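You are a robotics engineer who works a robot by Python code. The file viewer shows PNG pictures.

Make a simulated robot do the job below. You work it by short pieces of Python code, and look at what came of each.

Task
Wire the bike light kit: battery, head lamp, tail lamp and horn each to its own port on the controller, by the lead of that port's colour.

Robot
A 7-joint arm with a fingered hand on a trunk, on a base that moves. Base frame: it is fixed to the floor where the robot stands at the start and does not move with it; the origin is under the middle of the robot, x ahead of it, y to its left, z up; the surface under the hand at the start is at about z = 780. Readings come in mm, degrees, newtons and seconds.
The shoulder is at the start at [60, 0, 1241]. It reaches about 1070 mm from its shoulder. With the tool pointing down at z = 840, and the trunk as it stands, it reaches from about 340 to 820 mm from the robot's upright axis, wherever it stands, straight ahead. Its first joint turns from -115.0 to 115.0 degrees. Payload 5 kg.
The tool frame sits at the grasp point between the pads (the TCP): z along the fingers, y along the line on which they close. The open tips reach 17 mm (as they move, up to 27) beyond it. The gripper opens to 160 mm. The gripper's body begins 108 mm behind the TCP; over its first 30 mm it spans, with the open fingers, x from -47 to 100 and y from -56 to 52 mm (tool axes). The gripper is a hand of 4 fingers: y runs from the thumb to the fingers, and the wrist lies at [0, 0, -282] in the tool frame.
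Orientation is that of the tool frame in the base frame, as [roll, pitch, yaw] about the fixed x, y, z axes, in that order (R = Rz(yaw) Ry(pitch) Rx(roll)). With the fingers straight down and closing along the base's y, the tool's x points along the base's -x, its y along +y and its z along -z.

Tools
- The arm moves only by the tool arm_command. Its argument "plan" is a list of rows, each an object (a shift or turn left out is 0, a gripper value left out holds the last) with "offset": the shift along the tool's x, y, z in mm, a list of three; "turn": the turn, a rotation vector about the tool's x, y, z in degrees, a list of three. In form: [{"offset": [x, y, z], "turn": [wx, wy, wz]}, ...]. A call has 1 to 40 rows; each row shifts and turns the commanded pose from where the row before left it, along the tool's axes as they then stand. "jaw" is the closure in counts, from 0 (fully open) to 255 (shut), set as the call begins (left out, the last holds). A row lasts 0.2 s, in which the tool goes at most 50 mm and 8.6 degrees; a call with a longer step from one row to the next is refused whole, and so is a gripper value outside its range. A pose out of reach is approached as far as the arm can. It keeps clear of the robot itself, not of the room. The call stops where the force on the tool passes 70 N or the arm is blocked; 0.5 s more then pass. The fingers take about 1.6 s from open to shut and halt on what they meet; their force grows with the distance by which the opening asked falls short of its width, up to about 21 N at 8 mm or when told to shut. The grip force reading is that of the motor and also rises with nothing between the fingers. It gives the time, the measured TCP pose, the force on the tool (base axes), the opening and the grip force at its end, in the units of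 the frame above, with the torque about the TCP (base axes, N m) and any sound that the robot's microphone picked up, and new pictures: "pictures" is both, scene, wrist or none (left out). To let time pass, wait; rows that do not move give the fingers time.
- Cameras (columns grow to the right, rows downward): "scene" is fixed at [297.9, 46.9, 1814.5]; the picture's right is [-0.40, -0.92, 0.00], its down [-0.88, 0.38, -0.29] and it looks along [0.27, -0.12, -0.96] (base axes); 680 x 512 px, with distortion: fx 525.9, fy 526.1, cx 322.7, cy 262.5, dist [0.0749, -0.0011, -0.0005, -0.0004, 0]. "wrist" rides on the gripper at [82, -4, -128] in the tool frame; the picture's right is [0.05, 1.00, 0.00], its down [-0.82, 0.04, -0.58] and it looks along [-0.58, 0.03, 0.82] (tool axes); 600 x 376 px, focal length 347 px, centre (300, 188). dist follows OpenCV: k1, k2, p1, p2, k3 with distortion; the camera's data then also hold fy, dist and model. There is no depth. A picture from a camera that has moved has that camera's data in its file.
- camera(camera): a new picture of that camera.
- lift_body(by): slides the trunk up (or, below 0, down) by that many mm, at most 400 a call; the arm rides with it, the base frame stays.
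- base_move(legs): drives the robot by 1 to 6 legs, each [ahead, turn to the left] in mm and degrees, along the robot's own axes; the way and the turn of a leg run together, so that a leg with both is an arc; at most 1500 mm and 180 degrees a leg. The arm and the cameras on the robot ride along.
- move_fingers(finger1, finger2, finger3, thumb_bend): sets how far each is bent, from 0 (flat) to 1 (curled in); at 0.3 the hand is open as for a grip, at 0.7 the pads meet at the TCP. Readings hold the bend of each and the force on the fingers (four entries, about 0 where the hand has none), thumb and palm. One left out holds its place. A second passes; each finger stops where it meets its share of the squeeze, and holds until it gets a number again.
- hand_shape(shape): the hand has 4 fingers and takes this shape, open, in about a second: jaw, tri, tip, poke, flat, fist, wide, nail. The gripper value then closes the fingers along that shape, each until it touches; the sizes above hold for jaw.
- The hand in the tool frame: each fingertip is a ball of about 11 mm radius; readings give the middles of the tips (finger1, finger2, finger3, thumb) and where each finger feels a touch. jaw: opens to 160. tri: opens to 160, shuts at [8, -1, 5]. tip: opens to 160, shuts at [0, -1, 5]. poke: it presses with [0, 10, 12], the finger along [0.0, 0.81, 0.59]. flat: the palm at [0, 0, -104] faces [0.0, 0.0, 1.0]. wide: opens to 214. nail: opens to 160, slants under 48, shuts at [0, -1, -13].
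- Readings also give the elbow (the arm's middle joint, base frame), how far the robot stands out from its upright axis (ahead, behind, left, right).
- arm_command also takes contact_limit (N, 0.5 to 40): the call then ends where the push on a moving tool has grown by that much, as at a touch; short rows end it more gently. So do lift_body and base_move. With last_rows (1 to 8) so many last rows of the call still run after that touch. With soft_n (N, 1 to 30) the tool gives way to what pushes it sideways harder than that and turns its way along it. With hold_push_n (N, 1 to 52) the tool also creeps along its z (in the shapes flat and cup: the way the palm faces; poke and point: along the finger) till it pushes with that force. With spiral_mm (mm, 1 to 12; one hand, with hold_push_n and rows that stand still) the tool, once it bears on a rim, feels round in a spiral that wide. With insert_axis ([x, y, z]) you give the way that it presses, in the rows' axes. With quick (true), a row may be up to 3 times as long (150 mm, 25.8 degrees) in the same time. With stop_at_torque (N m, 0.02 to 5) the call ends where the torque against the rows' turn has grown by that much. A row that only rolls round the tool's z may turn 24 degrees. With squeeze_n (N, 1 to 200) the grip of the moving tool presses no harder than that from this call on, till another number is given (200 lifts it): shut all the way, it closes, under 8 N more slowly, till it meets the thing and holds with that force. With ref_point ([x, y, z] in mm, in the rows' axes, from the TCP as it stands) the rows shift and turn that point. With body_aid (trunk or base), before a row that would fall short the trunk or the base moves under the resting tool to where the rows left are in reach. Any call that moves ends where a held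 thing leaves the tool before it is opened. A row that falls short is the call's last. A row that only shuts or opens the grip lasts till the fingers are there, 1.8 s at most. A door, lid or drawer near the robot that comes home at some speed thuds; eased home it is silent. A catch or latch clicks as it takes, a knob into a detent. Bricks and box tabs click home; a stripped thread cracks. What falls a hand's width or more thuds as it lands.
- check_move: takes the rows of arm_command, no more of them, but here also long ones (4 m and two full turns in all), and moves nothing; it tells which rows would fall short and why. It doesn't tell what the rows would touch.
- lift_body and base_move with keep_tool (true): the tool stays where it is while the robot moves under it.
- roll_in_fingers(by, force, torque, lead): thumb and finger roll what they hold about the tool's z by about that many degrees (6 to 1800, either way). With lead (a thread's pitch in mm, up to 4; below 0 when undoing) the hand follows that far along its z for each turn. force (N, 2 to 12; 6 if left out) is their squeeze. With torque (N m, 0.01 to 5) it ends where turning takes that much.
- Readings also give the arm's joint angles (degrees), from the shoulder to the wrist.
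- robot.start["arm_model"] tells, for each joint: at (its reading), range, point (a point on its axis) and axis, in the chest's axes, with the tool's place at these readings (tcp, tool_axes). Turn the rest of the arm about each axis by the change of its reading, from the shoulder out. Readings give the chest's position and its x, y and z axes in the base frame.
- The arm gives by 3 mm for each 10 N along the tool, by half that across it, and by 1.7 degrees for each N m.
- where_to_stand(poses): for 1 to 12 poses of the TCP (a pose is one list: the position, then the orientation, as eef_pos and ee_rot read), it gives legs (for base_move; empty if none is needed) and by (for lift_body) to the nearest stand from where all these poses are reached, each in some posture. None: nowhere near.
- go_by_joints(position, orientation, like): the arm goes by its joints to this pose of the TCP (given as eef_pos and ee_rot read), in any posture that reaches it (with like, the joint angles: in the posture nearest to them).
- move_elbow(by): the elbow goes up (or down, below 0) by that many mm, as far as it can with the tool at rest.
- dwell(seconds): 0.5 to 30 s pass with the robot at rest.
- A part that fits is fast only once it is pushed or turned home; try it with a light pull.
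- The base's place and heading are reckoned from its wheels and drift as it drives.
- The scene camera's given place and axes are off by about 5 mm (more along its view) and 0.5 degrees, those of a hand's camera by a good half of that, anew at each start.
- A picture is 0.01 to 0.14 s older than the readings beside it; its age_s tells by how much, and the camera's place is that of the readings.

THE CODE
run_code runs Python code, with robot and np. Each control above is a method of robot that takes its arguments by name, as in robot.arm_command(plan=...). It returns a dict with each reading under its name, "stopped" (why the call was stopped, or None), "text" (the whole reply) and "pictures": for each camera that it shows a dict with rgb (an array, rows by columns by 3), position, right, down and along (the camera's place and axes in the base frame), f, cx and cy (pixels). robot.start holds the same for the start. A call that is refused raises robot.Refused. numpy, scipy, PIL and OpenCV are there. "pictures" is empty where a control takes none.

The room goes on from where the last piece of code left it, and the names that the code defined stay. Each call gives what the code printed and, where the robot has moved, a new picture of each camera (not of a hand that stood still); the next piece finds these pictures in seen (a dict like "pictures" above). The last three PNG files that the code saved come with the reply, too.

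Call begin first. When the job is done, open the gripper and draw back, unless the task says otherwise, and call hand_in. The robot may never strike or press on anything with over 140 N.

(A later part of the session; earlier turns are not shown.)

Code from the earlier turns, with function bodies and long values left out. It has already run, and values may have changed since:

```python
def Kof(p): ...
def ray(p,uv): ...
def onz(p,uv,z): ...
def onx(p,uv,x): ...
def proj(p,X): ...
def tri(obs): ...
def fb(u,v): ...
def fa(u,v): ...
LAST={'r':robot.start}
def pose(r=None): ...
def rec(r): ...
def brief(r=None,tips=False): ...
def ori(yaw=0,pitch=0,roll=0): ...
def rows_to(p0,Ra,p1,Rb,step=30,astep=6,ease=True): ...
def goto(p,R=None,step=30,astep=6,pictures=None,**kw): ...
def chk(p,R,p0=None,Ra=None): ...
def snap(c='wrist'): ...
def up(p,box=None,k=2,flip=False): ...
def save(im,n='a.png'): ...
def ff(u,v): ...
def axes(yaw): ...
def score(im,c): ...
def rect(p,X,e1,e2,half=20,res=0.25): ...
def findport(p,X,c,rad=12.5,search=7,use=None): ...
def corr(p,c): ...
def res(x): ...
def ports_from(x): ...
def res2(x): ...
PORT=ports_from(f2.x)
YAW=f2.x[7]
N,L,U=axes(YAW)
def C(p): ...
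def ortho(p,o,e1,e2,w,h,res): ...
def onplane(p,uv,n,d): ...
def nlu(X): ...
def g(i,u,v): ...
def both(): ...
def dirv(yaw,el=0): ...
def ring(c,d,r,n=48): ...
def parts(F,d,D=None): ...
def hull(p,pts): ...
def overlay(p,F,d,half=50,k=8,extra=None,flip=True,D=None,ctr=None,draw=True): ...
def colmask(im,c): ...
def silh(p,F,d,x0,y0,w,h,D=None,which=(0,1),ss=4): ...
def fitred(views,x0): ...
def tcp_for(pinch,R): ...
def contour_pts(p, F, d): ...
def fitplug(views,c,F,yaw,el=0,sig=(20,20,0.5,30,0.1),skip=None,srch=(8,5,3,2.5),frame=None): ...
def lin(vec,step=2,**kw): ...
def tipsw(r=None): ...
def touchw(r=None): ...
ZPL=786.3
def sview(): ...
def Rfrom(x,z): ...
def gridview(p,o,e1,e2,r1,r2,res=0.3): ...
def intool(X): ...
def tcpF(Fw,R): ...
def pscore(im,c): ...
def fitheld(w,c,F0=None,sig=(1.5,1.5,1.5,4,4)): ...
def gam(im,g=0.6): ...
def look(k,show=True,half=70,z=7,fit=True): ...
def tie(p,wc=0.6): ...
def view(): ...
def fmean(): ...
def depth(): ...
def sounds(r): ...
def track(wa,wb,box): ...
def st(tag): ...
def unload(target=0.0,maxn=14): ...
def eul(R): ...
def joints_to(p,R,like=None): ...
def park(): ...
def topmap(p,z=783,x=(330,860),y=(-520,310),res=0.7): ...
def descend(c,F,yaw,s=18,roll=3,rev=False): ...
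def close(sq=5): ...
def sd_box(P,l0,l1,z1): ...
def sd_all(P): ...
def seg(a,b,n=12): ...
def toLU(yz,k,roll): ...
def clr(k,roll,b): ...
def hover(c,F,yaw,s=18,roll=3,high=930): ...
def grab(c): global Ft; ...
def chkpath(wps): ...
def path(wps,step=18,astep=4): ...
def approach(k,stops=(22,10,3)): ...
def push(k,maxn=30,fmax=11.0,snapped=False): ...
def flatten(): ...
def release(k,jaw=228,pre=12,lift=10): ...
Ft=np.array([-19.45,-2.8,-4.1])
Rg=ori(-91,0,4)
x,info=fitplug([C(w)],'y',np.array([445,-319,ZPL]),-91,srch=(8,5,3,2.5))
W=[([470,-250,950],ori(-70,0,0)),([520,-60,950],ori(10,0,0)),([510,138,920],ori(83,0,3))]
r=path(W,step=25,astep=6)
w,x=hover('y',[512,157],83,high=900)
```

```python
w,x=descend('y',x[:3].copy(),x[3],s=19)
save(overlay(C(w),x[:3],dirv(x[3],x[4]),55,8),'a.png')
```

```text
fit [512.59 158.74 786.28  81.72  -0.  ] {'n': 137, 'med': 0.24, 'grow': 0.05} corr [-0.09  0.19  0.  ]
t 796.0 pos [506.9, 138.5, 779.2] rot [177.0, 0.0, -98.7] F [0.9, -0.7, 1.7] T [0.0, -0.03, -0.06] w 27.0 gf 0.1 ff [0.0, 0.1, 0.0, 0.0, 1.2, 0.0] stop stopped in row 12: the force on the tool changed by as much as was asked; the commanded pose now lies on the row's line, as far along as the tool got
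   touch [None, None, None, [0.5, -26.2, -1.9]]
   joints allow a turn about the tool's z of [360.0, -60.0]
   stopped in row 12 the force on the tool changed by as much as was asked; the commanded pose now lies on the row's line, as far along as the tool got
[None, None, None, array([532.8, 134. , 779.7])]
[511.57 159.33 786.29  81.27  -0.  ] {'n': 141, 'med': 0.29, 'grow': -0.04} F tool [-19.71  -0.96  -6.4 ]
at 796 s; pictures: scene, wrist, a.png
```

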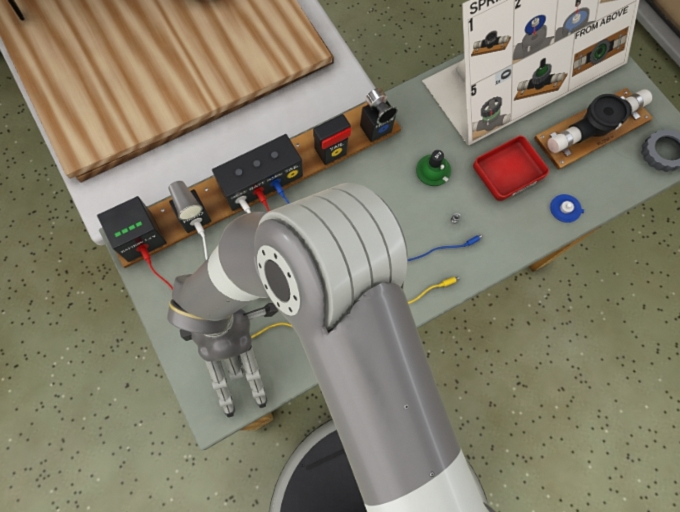

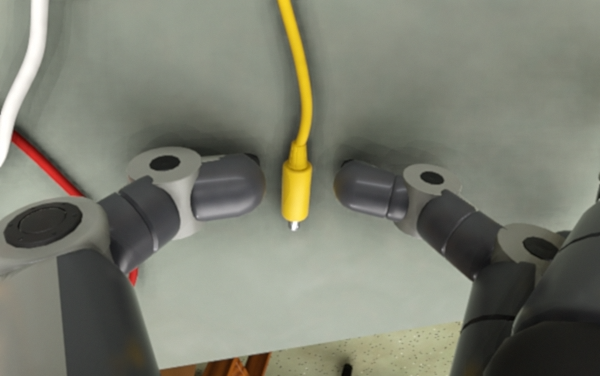

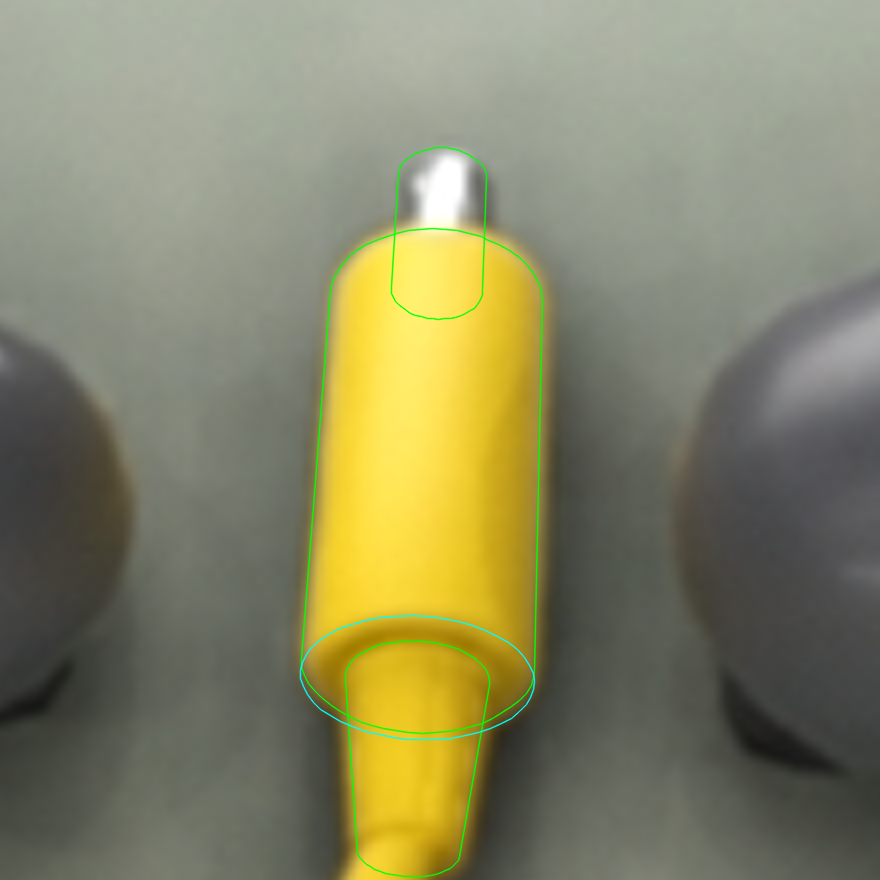

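```python
wg=grab('y'); flatten()
```

```text
t 799.9 pos [504.8, 140.4, 781.9] rot [176.1, 0.0, -98.8] F [-2.0, -0.5, 5.5] T [0.08, 0.52, -0.04] w 3.9 gf 5.3 ff [2.1, 3.9, 2.8, 0.1, 3.9, 0.1] stop None
   mean force [-1.24, 0.1, 5.25]
   touch [[29.5, 102.8, 8.5], [-0.1, 2.2, -7.7], [-30.0, 104.4, 7.3], [-0.8, -6.7, -8.4]]
   joints allow a turn about the tool's z of [360.0, -60.0]
t 801.2 pos [505.8, 140.1, 802.7] rot [176.5, 0.0, -98.7] F [0.5, 0.8, 0.2] T [0.03, -0.02, 0.01] w 3.9 gf 5.6 ff [0.0, 4.0, 0.0, 0.0, 4.2, 0.0] stop None
   touch [None, [0.3, 1.4, -7.4], None, [0.3, -7.3, -7.9]]
   joints allow a turn about the tool's z of [360.0, -50.0]
t 803.4 pos [505.8, 139.8, 802.4] rot [176.5, 0.0, -98.7] F [-0.1, -0.3, 0.7] T [0.0, 0.0, -0.04] w 3.0 gf 11.9 ff [0.0, 9.6, 0.0, 0.1, 10.0, 0.1] stop None
   mean force [0.11, -0.12, -0.51]
   touch [None, [0.3, 2.9, -4.1], None, [0.0, -7.1, -6.6]]
t 806.2 pos [505.8, 139.8, 802.4] rot [176.5, -0.1, -98.7] F [0.1, 0.5, -0.6] T [-0.04, 0.0, 0.0] w 1.6 gf 19.9 ff [0.0, 16.5, 0.1, 0.1, 17.0, 0.1] stop None
  tips [[30.7, 95.1, 4.4], [0.0, 10.0, -10.9], [-30.4, 95.0, 3.4], [0.3, -16.4, -13.6]] bend [0.26, 0.74, 0.27, 0.86] J [6.3, 56.5, 26.4, 110.9, -57.3, 32.4, -123.7]
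   mean force [-0.02, -0.33, -0.2]
   touch [None, [0.3, 3.7, -2.7], None, [0.3, -6.5, -4.5]]
t 810.2 pos [505.8, 139.8, 802.4] rot [176.5, -0.1, -98.7] F [0.1, 0.3, -0.5] T [-0.03, -0.01, -0.02] w 125.1 gf 16.7 ff [0.1, 16.5, 0.0, 0.1, 17.2, 0.1] stop None
  tips [[29.5, 121.5, -10.7], [0.0, 10.0, -10.9], [-30.3, 124.7, -14.3], [0.3, -16.4, -13.6]] bend [0.05, 0.74, 0.0, 0.86] J [6.3, 56.5, 26.4, 110.9, -57.3, 32.4, -123.7]
   mean force [0.05, -0.17, -0.09]
   touch [None, [-0.4, 3.3, -3.1], None, [0.1, -7.5, -4.7]]
held [-19.18  -2.39  -4.59] [-57.29   0.21   1.09] {'n': 57, 'med': 0.3, 'grow': -0.31}
bend [0.05, 0.74, 0.0, 0.86] [0.1, 16.5, 0.0, 0.1, 17.2, 0.1]
at 810 s; pictures: scene, wrist, a.png
```

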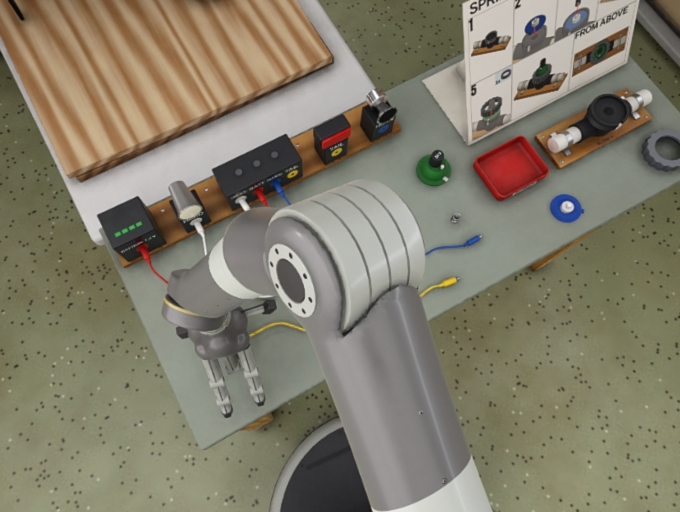

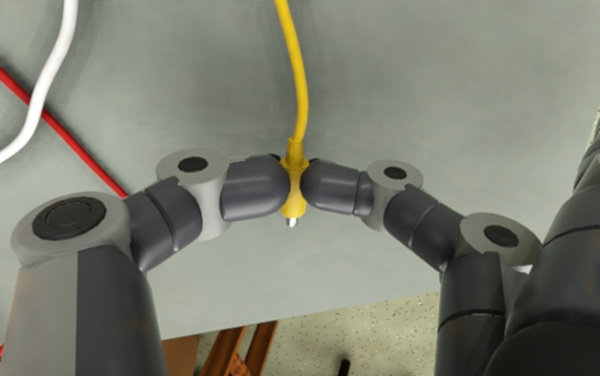

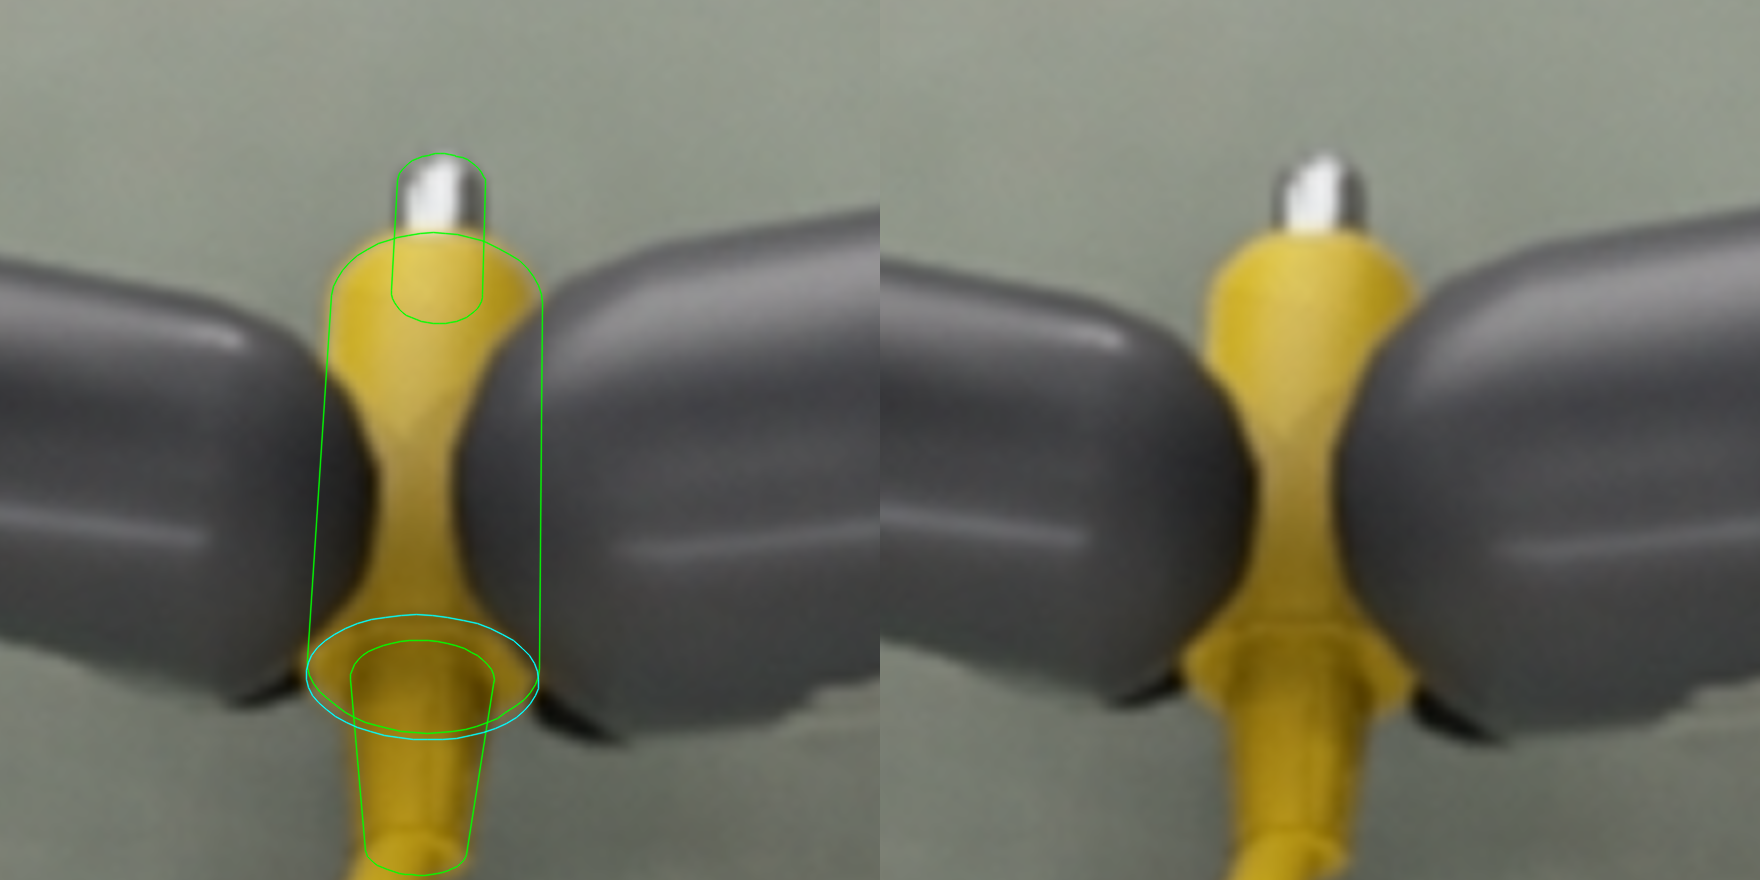

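```python
E=np.array([445.3,-319.])
def wp(az,h,z,yaw,roll=0):
    R_=ori(yaw,0,roll);F=np.r_[E+h*dirv(az)[:2],z];return (tcpF(F,R_),R_)
W=[wp(82,475,850,81,2),wp(82,452,920,81),wp(81,400,1010,81),wp(79,340,1075,79)]
W2=[wp(70,338,1077,70),wp(58,336,1077,58),wp(46,336,1075,46),wp(35,336,1070,35)]
print(chkpath(W+W2))
r=path(W,step=14,astep=3); brief(r,True)
```

```text
every row is in reach
t 815.9 pos [502.1, -4.0, 1070.7] rot [-179.9, 0.2, -100.8] F [0.6, -0.2, -0.2] T [-0.01, -0.02, -0.01] w 125.1 gf 17.8 ff [0.0, 17.1, 0.0, 0.0, 18.2, 0.0] stop None
  tips [[29.5, 121.5, -10.7], [0.0, 10.0, -10.9], [-30.3, 124.7, -14.3], [0.3, -16.4, -13.6]] bend [0.05, 0.74, 0.0, 0.86] J [43.4, 21.4, 48.9, 120.5, -36.4, 54.9, -165.2]
   touch [None, [-0.1, 3.5, -3.9], None, [-0.4, -7.6, -5.2]]
   joints allow a turn about the tool's z of [360.0, -20.0]
at 816 s; pictures: scene, wrist
```

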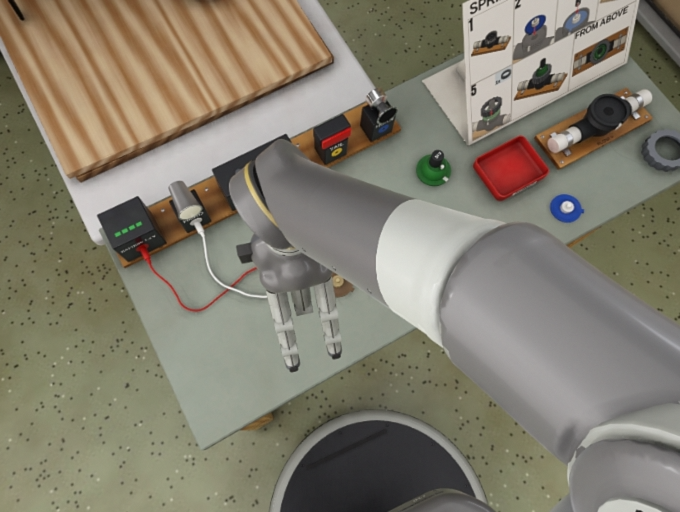

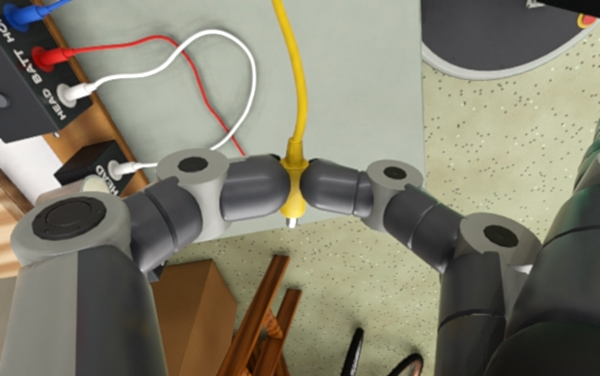

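```python
r=path(W2,step=12,astep=2.5); brief(r,True)
save(up(snap('scene'),k=2),'s.png')
```

```text
t 821.2 pos [705.8, -136.7, 1063.9] rot [180.0, -0.1, -145.0] F [0.3, 0.6, -0.5] T [-0.01, 0.01, 0.02] w 125.0 gf 18.7 ff [0.0, 17.6, 0.0, 0.0, 18.7, 0.0] stop None
  tips [[29.5, 121.5, -10.7], [0.0, 10.0, -10.9], [-30.3, 124.7, -14.3], [0.3, -16.4, -13.6]] bend [0.05, 0.74, 0.0, 0.86] J [29.3, 46.5, 29.1, 74.6, -44.5, 76.4, -144.6]
   touch [None, [0.7, 2.4, -4.5], None, [-0.4, -6.7, -4.5]]
   joints allow a turn about the tool's z of [360.0, -30.0]
at 821 s; pictures: scene, wrist, s.png
```

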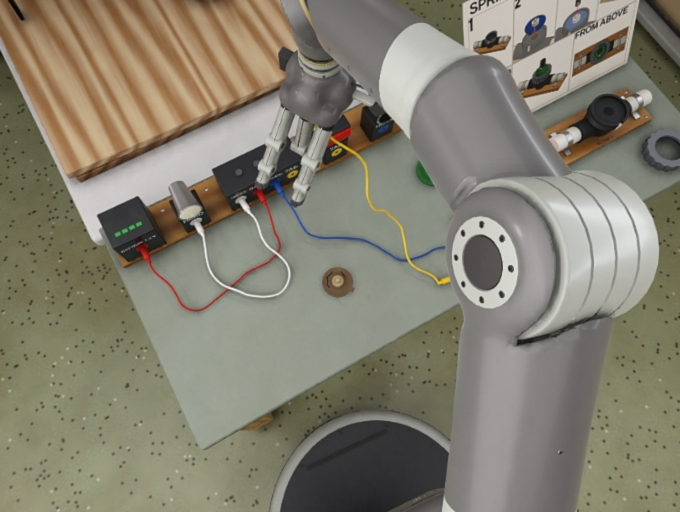

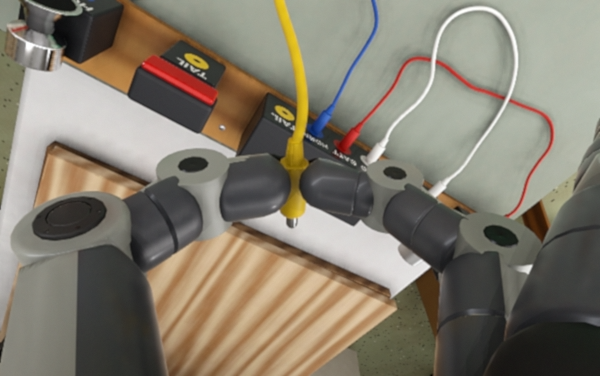

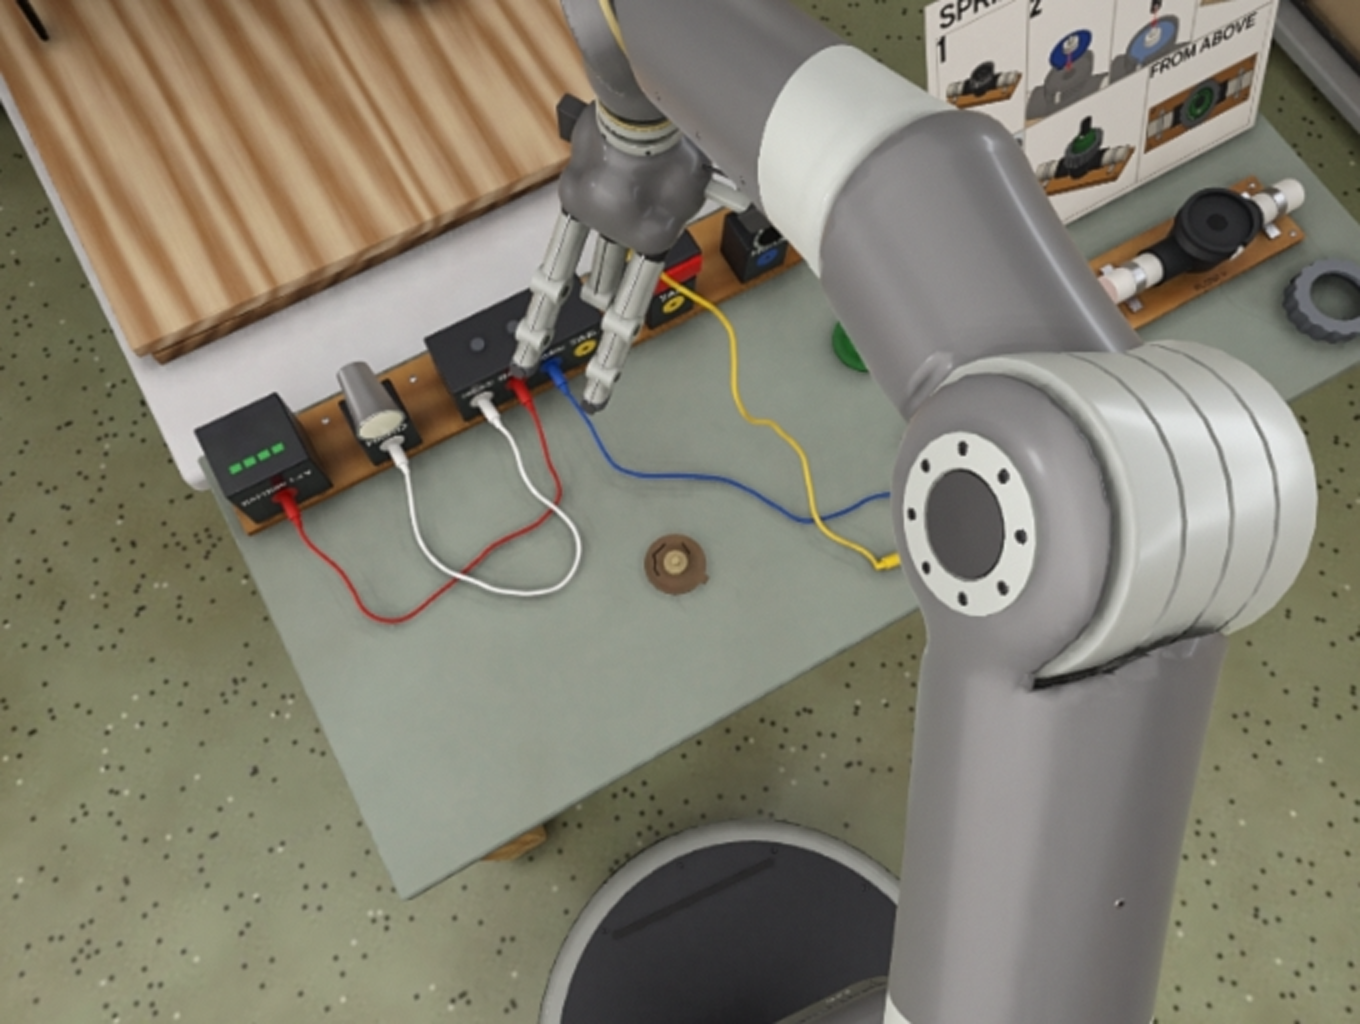

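```python
Ri=ori(YAW,0,25)
def wF(F,yaw,roll): 
    R_=ori(yaw,0,roll);return (tcpF(F,R_),R_)
W=[wF([718,-128,990],24,8),wF([718,-128,915],12,18),wF([722,-120,865],YAW,25),wF(PORT['cT']-N*50,YAW,25)]
print(chkpath(W))
r=path(W[:3],step=12,astep=3); brief(r,True)
r=goto(*W[3],step=5,contact_limit=3); brief(r,True)
w,e=look('cT')
```

```text
every row is in reach
t 826.3 pos [703.0, -117.4, 863.1] rot [155.2, 0.1, -174.8] F [0.3, 0.2, -0.1] T [0.0, 0.02, 0.03] w 125.0 gf 18.2 ff [0.1, 17.9, 0.0, 0.0, 19.0, 0.0] stop None
  tips [[29.5, 121.5, -10.7], [0.0, 10.0, -10.9], [-30.3, 124.7, -14.3], [0.3, -16.4, -13.6]] bend [0.05, 0.74, 0.0, 0.86] J [35.8, 72.2, 30.7, 63.5, -27.7, 70.1, -131.8]
   touch [None, [-0.5, 2.9, -3.7], None, [0.0, -7.6, -4.6]]
   joints allow a turn about the tool's z of [360.0, -50.0]
t 828.7 pos [706.1, -104.5, 825.9] rot [154.8, 0.3, -174.7] F [0.2, -0.2, 0.0] T [0.02, -0.01, -0.02] w 125.0 gf 18.4 ff [0.1, 17.8, 0.0, 0.0, 19.0, 0.1] stop None
  tips [[29.5, 121.5, -10.7], [0.0, 10.0, -10.9], [-30.3, 124.7, -14.3], [0.3, -16.4, -13.6]] bend [0.05, 0.74, 0.0, 0.86] J [34.5, 76.2, 30.6, 61.5, -27.3, 67.5, -131.4]
   touch [None, [0.2, 2.9, -4.4], None, [-0.6, -6.8, -5.6]]
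   joints allow a turn about the tool's z of [350.0, -50.0]
held [-19.38  -1.77  -4.86] [-1.   -0.   -0.01] {'n': 59, 'med': 0.36, 'grow': 0.09}
port rad 12.79 inl 1.0 port-nominal [ 0.   -1.21 -0.03] port - pin tip (N,L,U) [40.76 -0.72 -0.33]
at 829 s; pictures: scene, wrist, a.png
```

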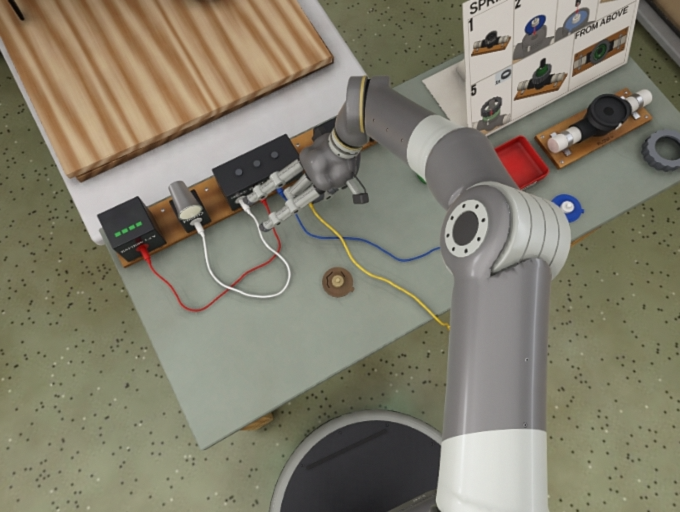

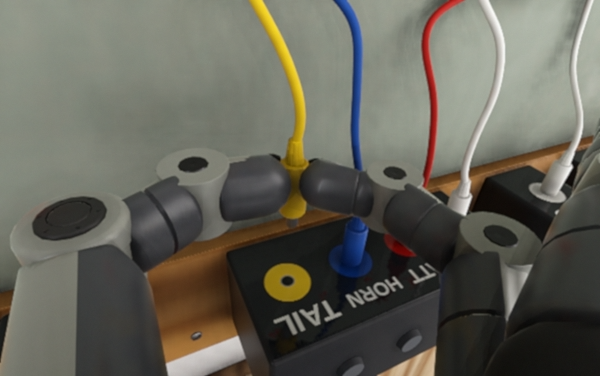

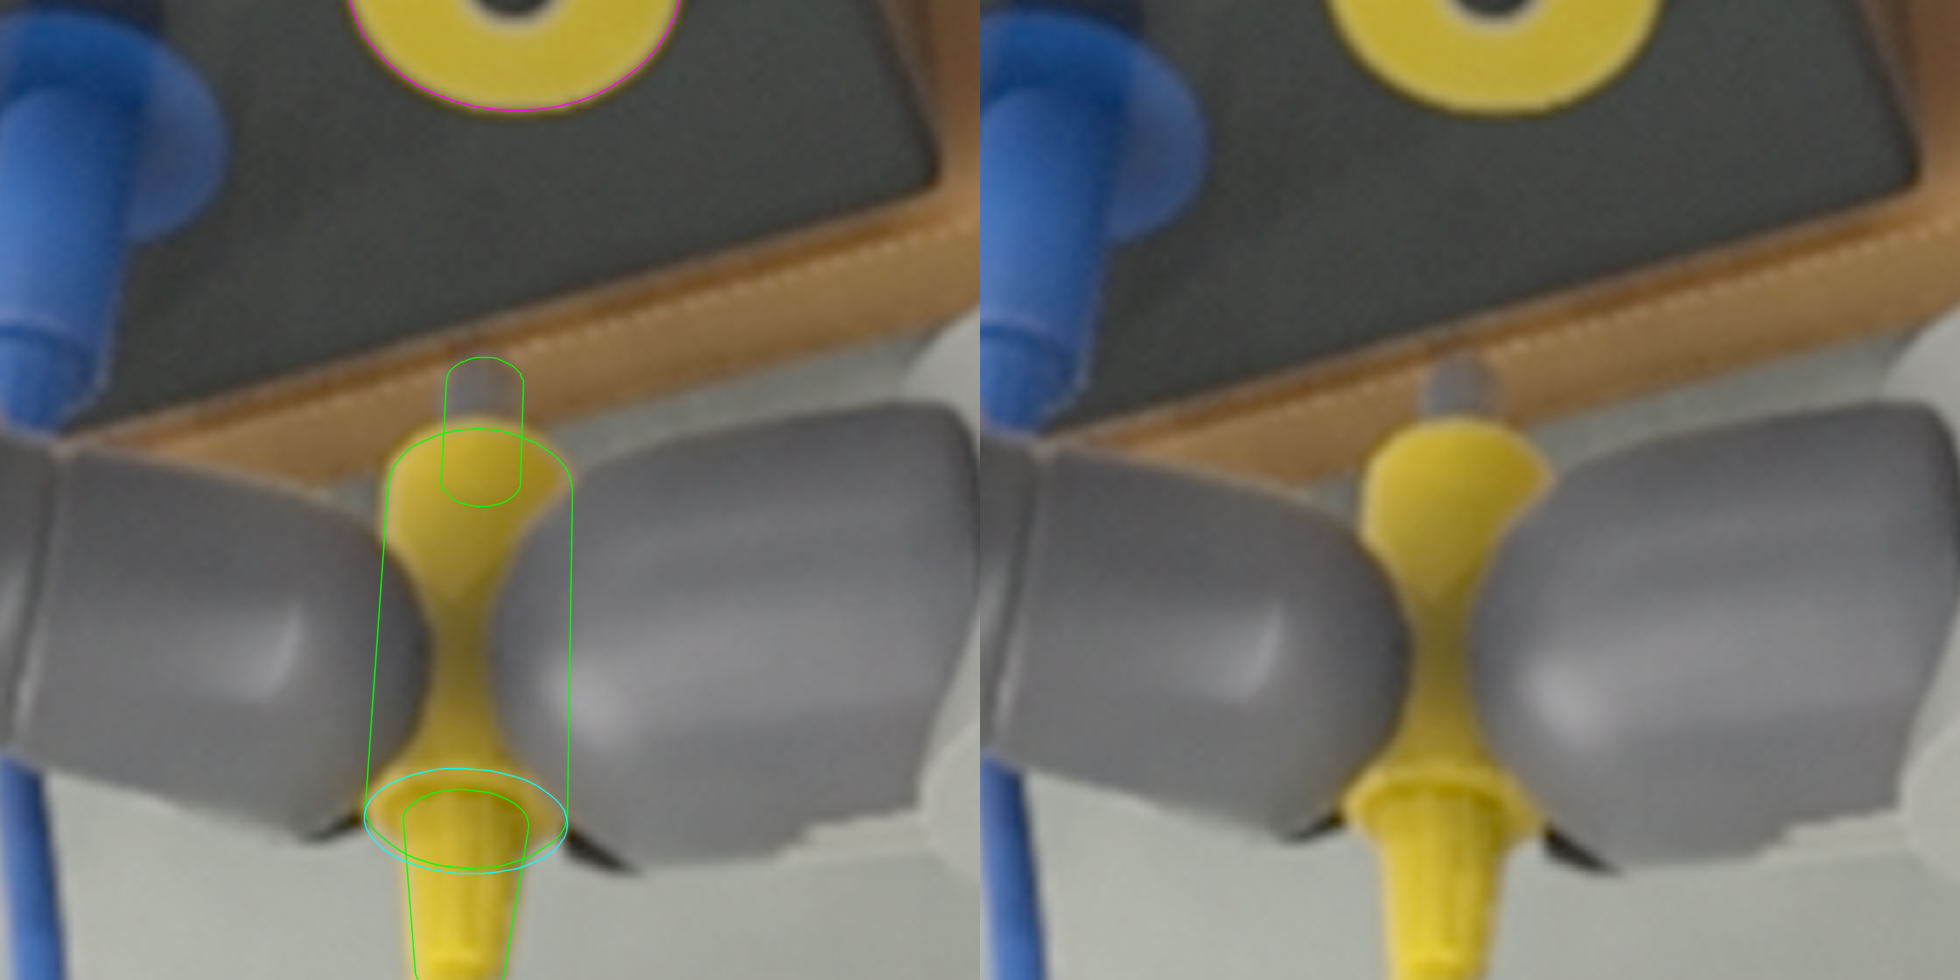

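```python
s=snap('scene'); save(up(s,(300,180,520,400),5),'s.png'); save(topmap(s,x=(280,860)),'t.png')
```

```text
at 832 s; pictures: s.png, t.png
```

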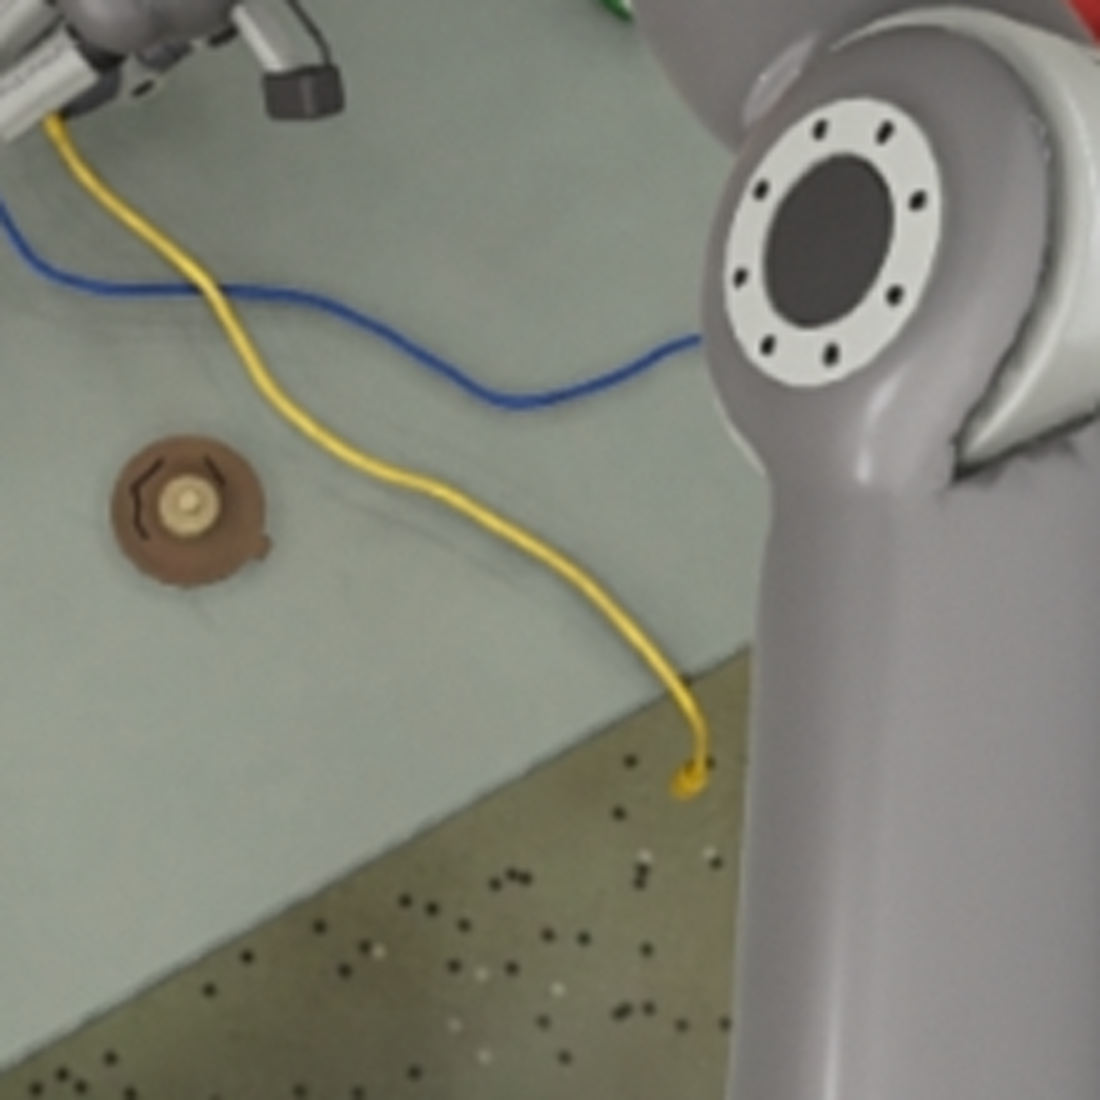

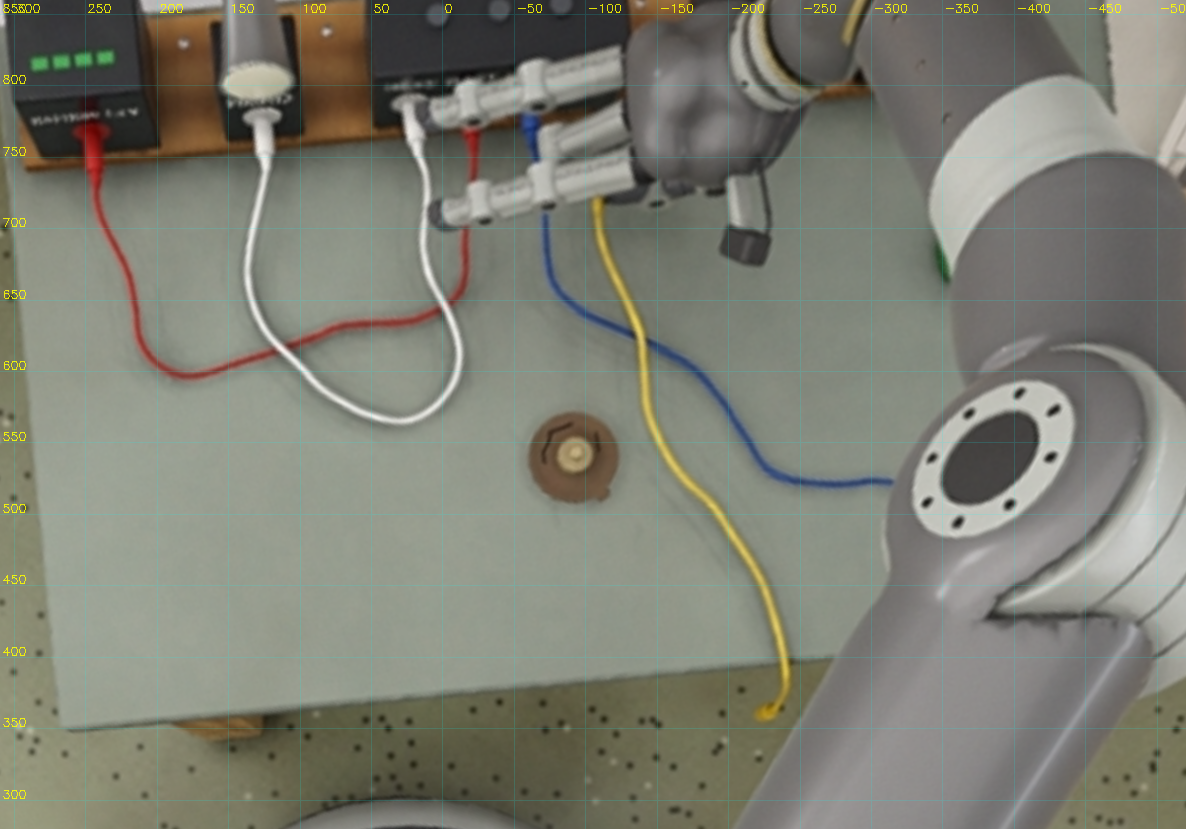

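```python
w,e=approach('cT')
```

```text
port rad 12.79 inl 1.0 port-nominal [ 0.   -1.25 -0.05] port - pin tip (N,L,U) [40.9  -0.85 -0.36]
port rad 12.83 inl 1.0 port-nominal [ 0.   -0.14 -0.03] port - pin tip (N,L,U) [22.46  0.23 -0.9 ]
port rad 12.76 inl 0.94 port-nominal [ 0.   -0.96 -0.76] port - pin tip (N,L,U) [ 9.97 -0.61  0.58]
port rad 12.77 inl 0.86 port-nominal [ 0.   -0.4   0.02] port - pin tip (N,L,U) [ 4.33  0.48 -0.8 ]
port rad 12.68 inl 0.88 port-nominal [-0.   -0.84  0.24] port - pin tip (N,L,U) [ 3.01 -0.75  0.35]
port rad 12.73 inl 0.86 port-nominal [ 0.   -0.11 -0.01] port - pin tip (N,L,U) [2.91 0.81 0.3 ]
port rad 12.69 inl 0.85 port-nominal [ 0.   -0.68  0.86] port - pin tip (N,L,U) [ 2.2  -0.09  0.71]
port rad 12.66 inl 0.83 port-nominal [-0.    0.45  0.72] port - pin tip (N,L,U) [ 2.25 -0.02 -0.12]
t 844.5 pos [745.0, -101.3, 825.4] rot [154.8, 0.3, -174.8] F [-1.0, -0.7, -0.6] T [0.01, 0.03, -0.01] w 125.0 gf 18.8 ff [0.1, 17.9, 0.0, 0.0, 19.1, 0.1] stop None
  tips [[29.5, 121.5, -10.7], [0.0, 10.0, -10.9], [-30.3, 124.7, -14.3], [0.3, -16.4, -13.6]] bend [0.05, 0.74, 0.0, 0.86] J [29.7, 81.5, 29.8, 47.9, -29.0, 75.8, -134.3]
   mean force [-0.56, 0.21, -0.43]
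   touch [None, [-0.3, 2.6, -4.5], None, [-0.1, -7.9, -4.5]]
held [-19.31  -1.53  -4.85] [-1.    0.01 -0.01] {'n': 36, 'med': 0.25, 'grow': 0.26}
port rad 12.66 inl 0.83 port-nominal [0.   0.45 0.72] port - pin tip (N,L,U) [ 2.25 -0.01 -0.12]
at 844 s; pictures: scene, wrist, a.png
```

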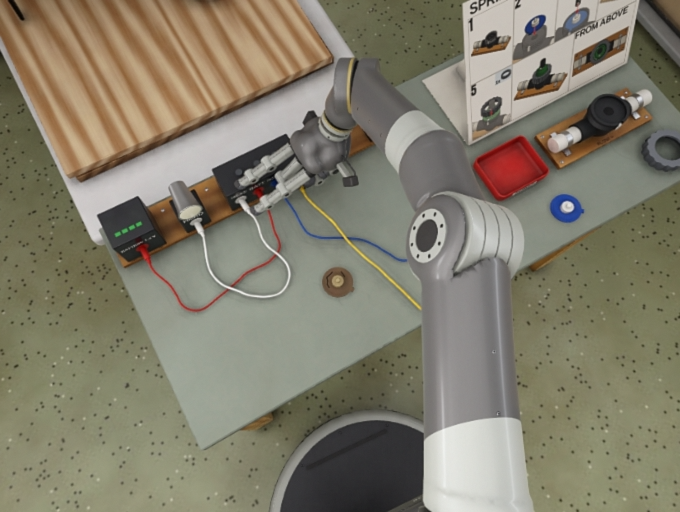

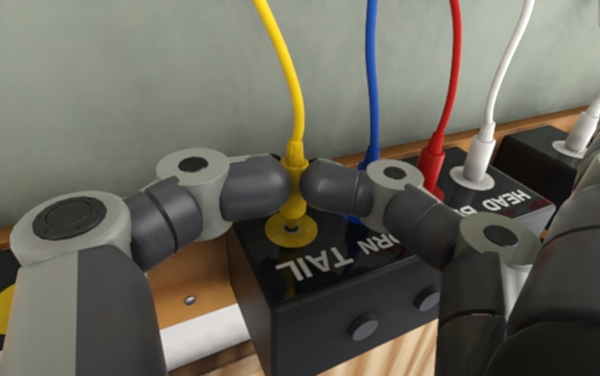

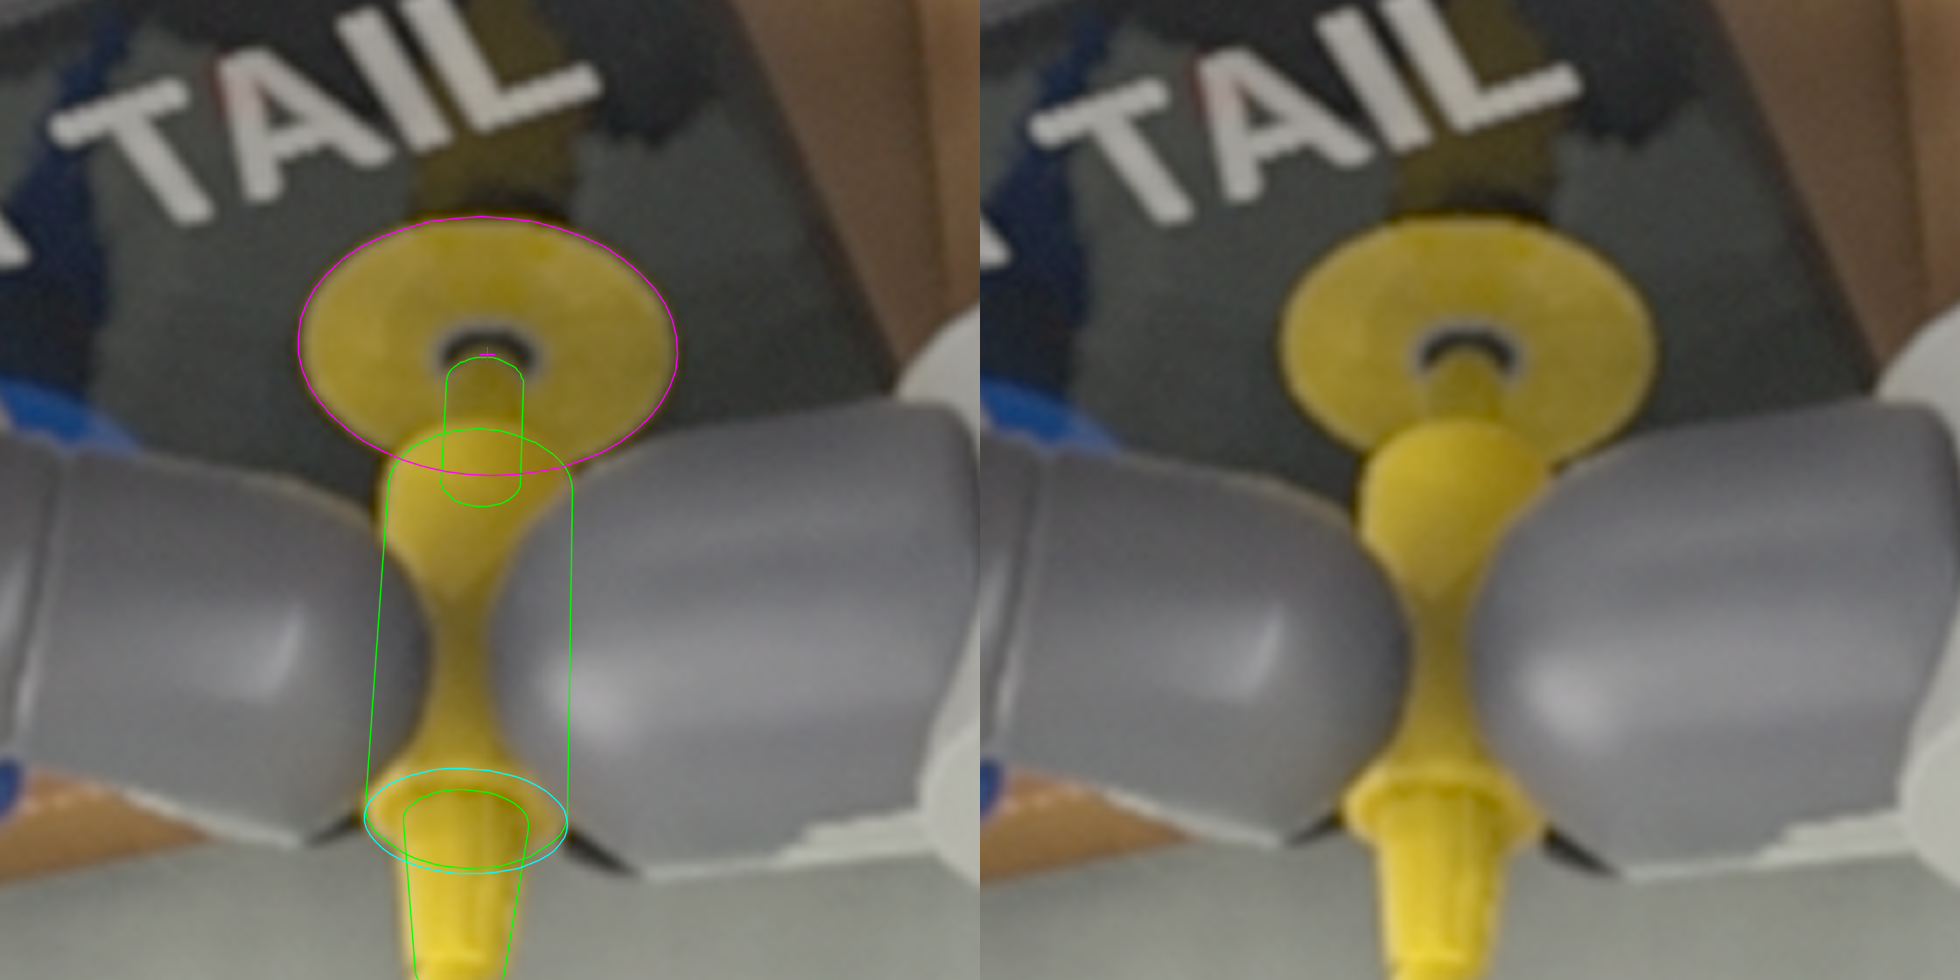

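```python
ok=push('cT'); print(ok); brief(LAST['r'],True)
```

```text
0 depth -1.1 F [-0.19 -0.07 -0.21] ff [0.0, 18.1, 0.0, 0.0, 19.1, 0.0] slip px [0.  0.2] 
1 depth -1.1 F [-0.3  -0.07 -0.64] ff [0.0, 17.9, 0.0, 0.0, 19.0, 0.0] slip px [0.  0.2] 
2 depth -0.9 F [-1.8   0.1  -0.61] ff [0.1, 18.8, 0.1, 0.0, 19.1, 0.0] slip px [ 0.4 -0.2] 
3 depth 1.6 F [-2.57 -0.34 -1.59] ff [0.1, 18.9, 0.1, 0.1, 19.5, 0.0] slip px [ 0.2 -0.2] 
4 depth 1.5 F [-1.06 -0.09 -0.15] ff [0.0, 19.1, 0.1, 0.0, 19.1, 0.0] slip px [ 0.2 -0.2] 
5 depth 2.2 F [-3.25  0.16  0.28] ff [0.0, 18.9, 0.0, 0.0, 19.0, 0.1] slip px [ 0.2 -0.4] 
6 depth 3.2 F [-3.99 -0.06  0.53] ff [0.0, 18.9, 0.1, 0.0, 19.1, 0.1] slip px [ 0.2 -0.2] 
7 depth 3.4 F [-5.11 -0.19  0.65] ff [0.0, 18.9, 0.1, 0.0, 19.0, 0.0] slip px [ 0.2 -0.4] 
8 depth 3.2 F [-4.45 -0.3  -0.68] ff [0.1, 18.6, 0.0, 0.2, 19.8, 0.0] slip px [ 0.2 -0.4] 
9 depth 3.4 F [-5.63 -0.54 -1.11] ff [0.0, 18.9, 0.0, 0.1, 19.8, 0.0] slip px [ 0.2 -0.6] 
10 depth 4.1 F [-8.55 -0.54  0.91] ff [0.0, 18.9, 0.0, 0.0, 19.6, 0.0] slip px [ 0.2 -0.6] 
11 depth 4.1 F [-8.27 -0.    0.66] ff [0.1, 18.9, 0.0, 0.1, 19.6, 0.0] slip px [ 0.2 -0.6] 
12 depth 4.9 F [-10.36  -0.68  -0.44] ff [0.0, 18.9, 0.0, 0.0, 19.7, 0.0] slip px [ 0.2 -0.8] 
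13 depth 6.8 F [-7.98  0.13  0.  ] ff [0.0, 19.2, 0.0, 0.0, 19.5, 0.0] slip px [ 0.2 -1.2] 
14 depth 6.9 F [-8.3  -0.02  0.87] ff [0.1, 19.3, 0.1, 0.1, 19.1, 0.0] slip px [ 0.2 -1.2] 
15 depth 10.0 F [-8.07  0.98  0.03] ff [0.0, 19.5, 0.0, 0.1, 19.1, 0.0] slip px [ 0.2 -1.2] {'heard': 'snap'}
16 depth 10.0 F [-8.44  1.07 -0.17] ff [0.0, 19.5, 0.0, 0.1, 19.1, 0.0] slip px [ 0.2 -1.2] 
17 depth 10.0 F [-11.43   0.21   1.53] ff [0.0, 19.6, 0.0, 0.1, 19.1, 0.1] slip px [ 0.4 -1.2] 
True
t 868.2 pos [755.8, -98.8, 823.9] rot [154.8, 0.1, -174.8] F [-12.0, -0.2, 1.1] T [0.01, -0.05, -0.06] w 124.8 gf 19.8 ff [0.0, 19.6, 0.0, 0.1, 19.1, 0.1] stop None
  tips [[29.5, 121.5, -10.7], [0.0, 10.0, -10.9], [-30.3, 124.7, -14.3], [0.3, -16.4, -13.6]] bend [0.05, 0.74, 0.0, 0.86] J [27.5, 84.3, 29.3, 41.3, -29.8, 79.9, -135.8]
   mean force [-11.4, -0.84, 1.53]
   touch [None, [-0.8, 3.5, -3.2], None, [-0.5, -7.4, -4.8]]
at 868 s; pictures: scene, wrist
```

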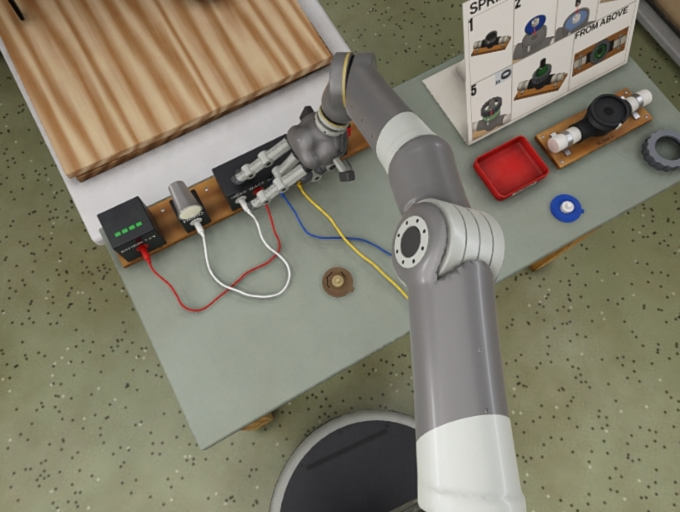

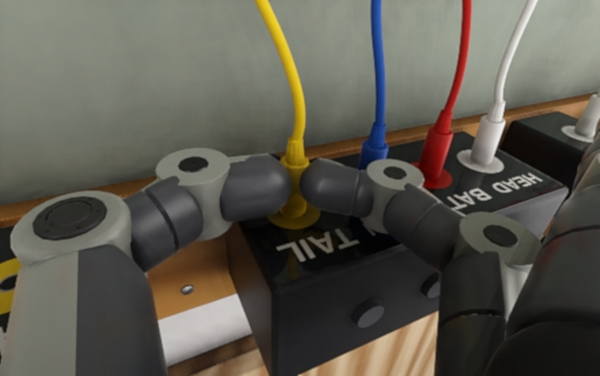

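```python
release('cT',pre=6,lift=13)
```

```text
unload [-9.22 -1.06 -0.48] {}
  unload [-7.13 -0.13 -0.94] {}
  unload [-5.13 -0.22 -1.46] {}
  unload [ 2.12 -1.01 -0.65] {}
pull [ 2.3  -1.33 -0.69]
t 875.6 pos [754.6, -99.2, 826.0] rot [154.6, 0.2, -174.9] F [0.7, -0.7, -0.5] T [-0.04, 0.0, 0.02] w 17.1 gf 0.0 ff [0.0, 0.0, 0.1, 0.1, 0.0, 0.0] stop None
  tips [[30.0, 124.0, -13.5], [0.3, 18.8, -12.3], [-30.3, 124.7, -14.3], [-0.2, -20.3, -13.8]] bend [0.01, 0.71, 0.0, 0.56] J [27.9, 83.7, 29.3, 42.5, -29.6, 79.2, -135.4]
   mean force [0.45, -0.36, 0.01]
   joints allow a turn about the tool's z of [330.0, -40.0]
None [0.0, 0.1, 0.1, 0.0, 0.0, 0.0]
None [0.1, 0.0, 0.1, 0.0, 0.1, 0.1]
None [0.0, 0.1, 0.0, 0.0, 0.0, 0.1]
at 882 s; pictures: scene, wrist, a.png
```

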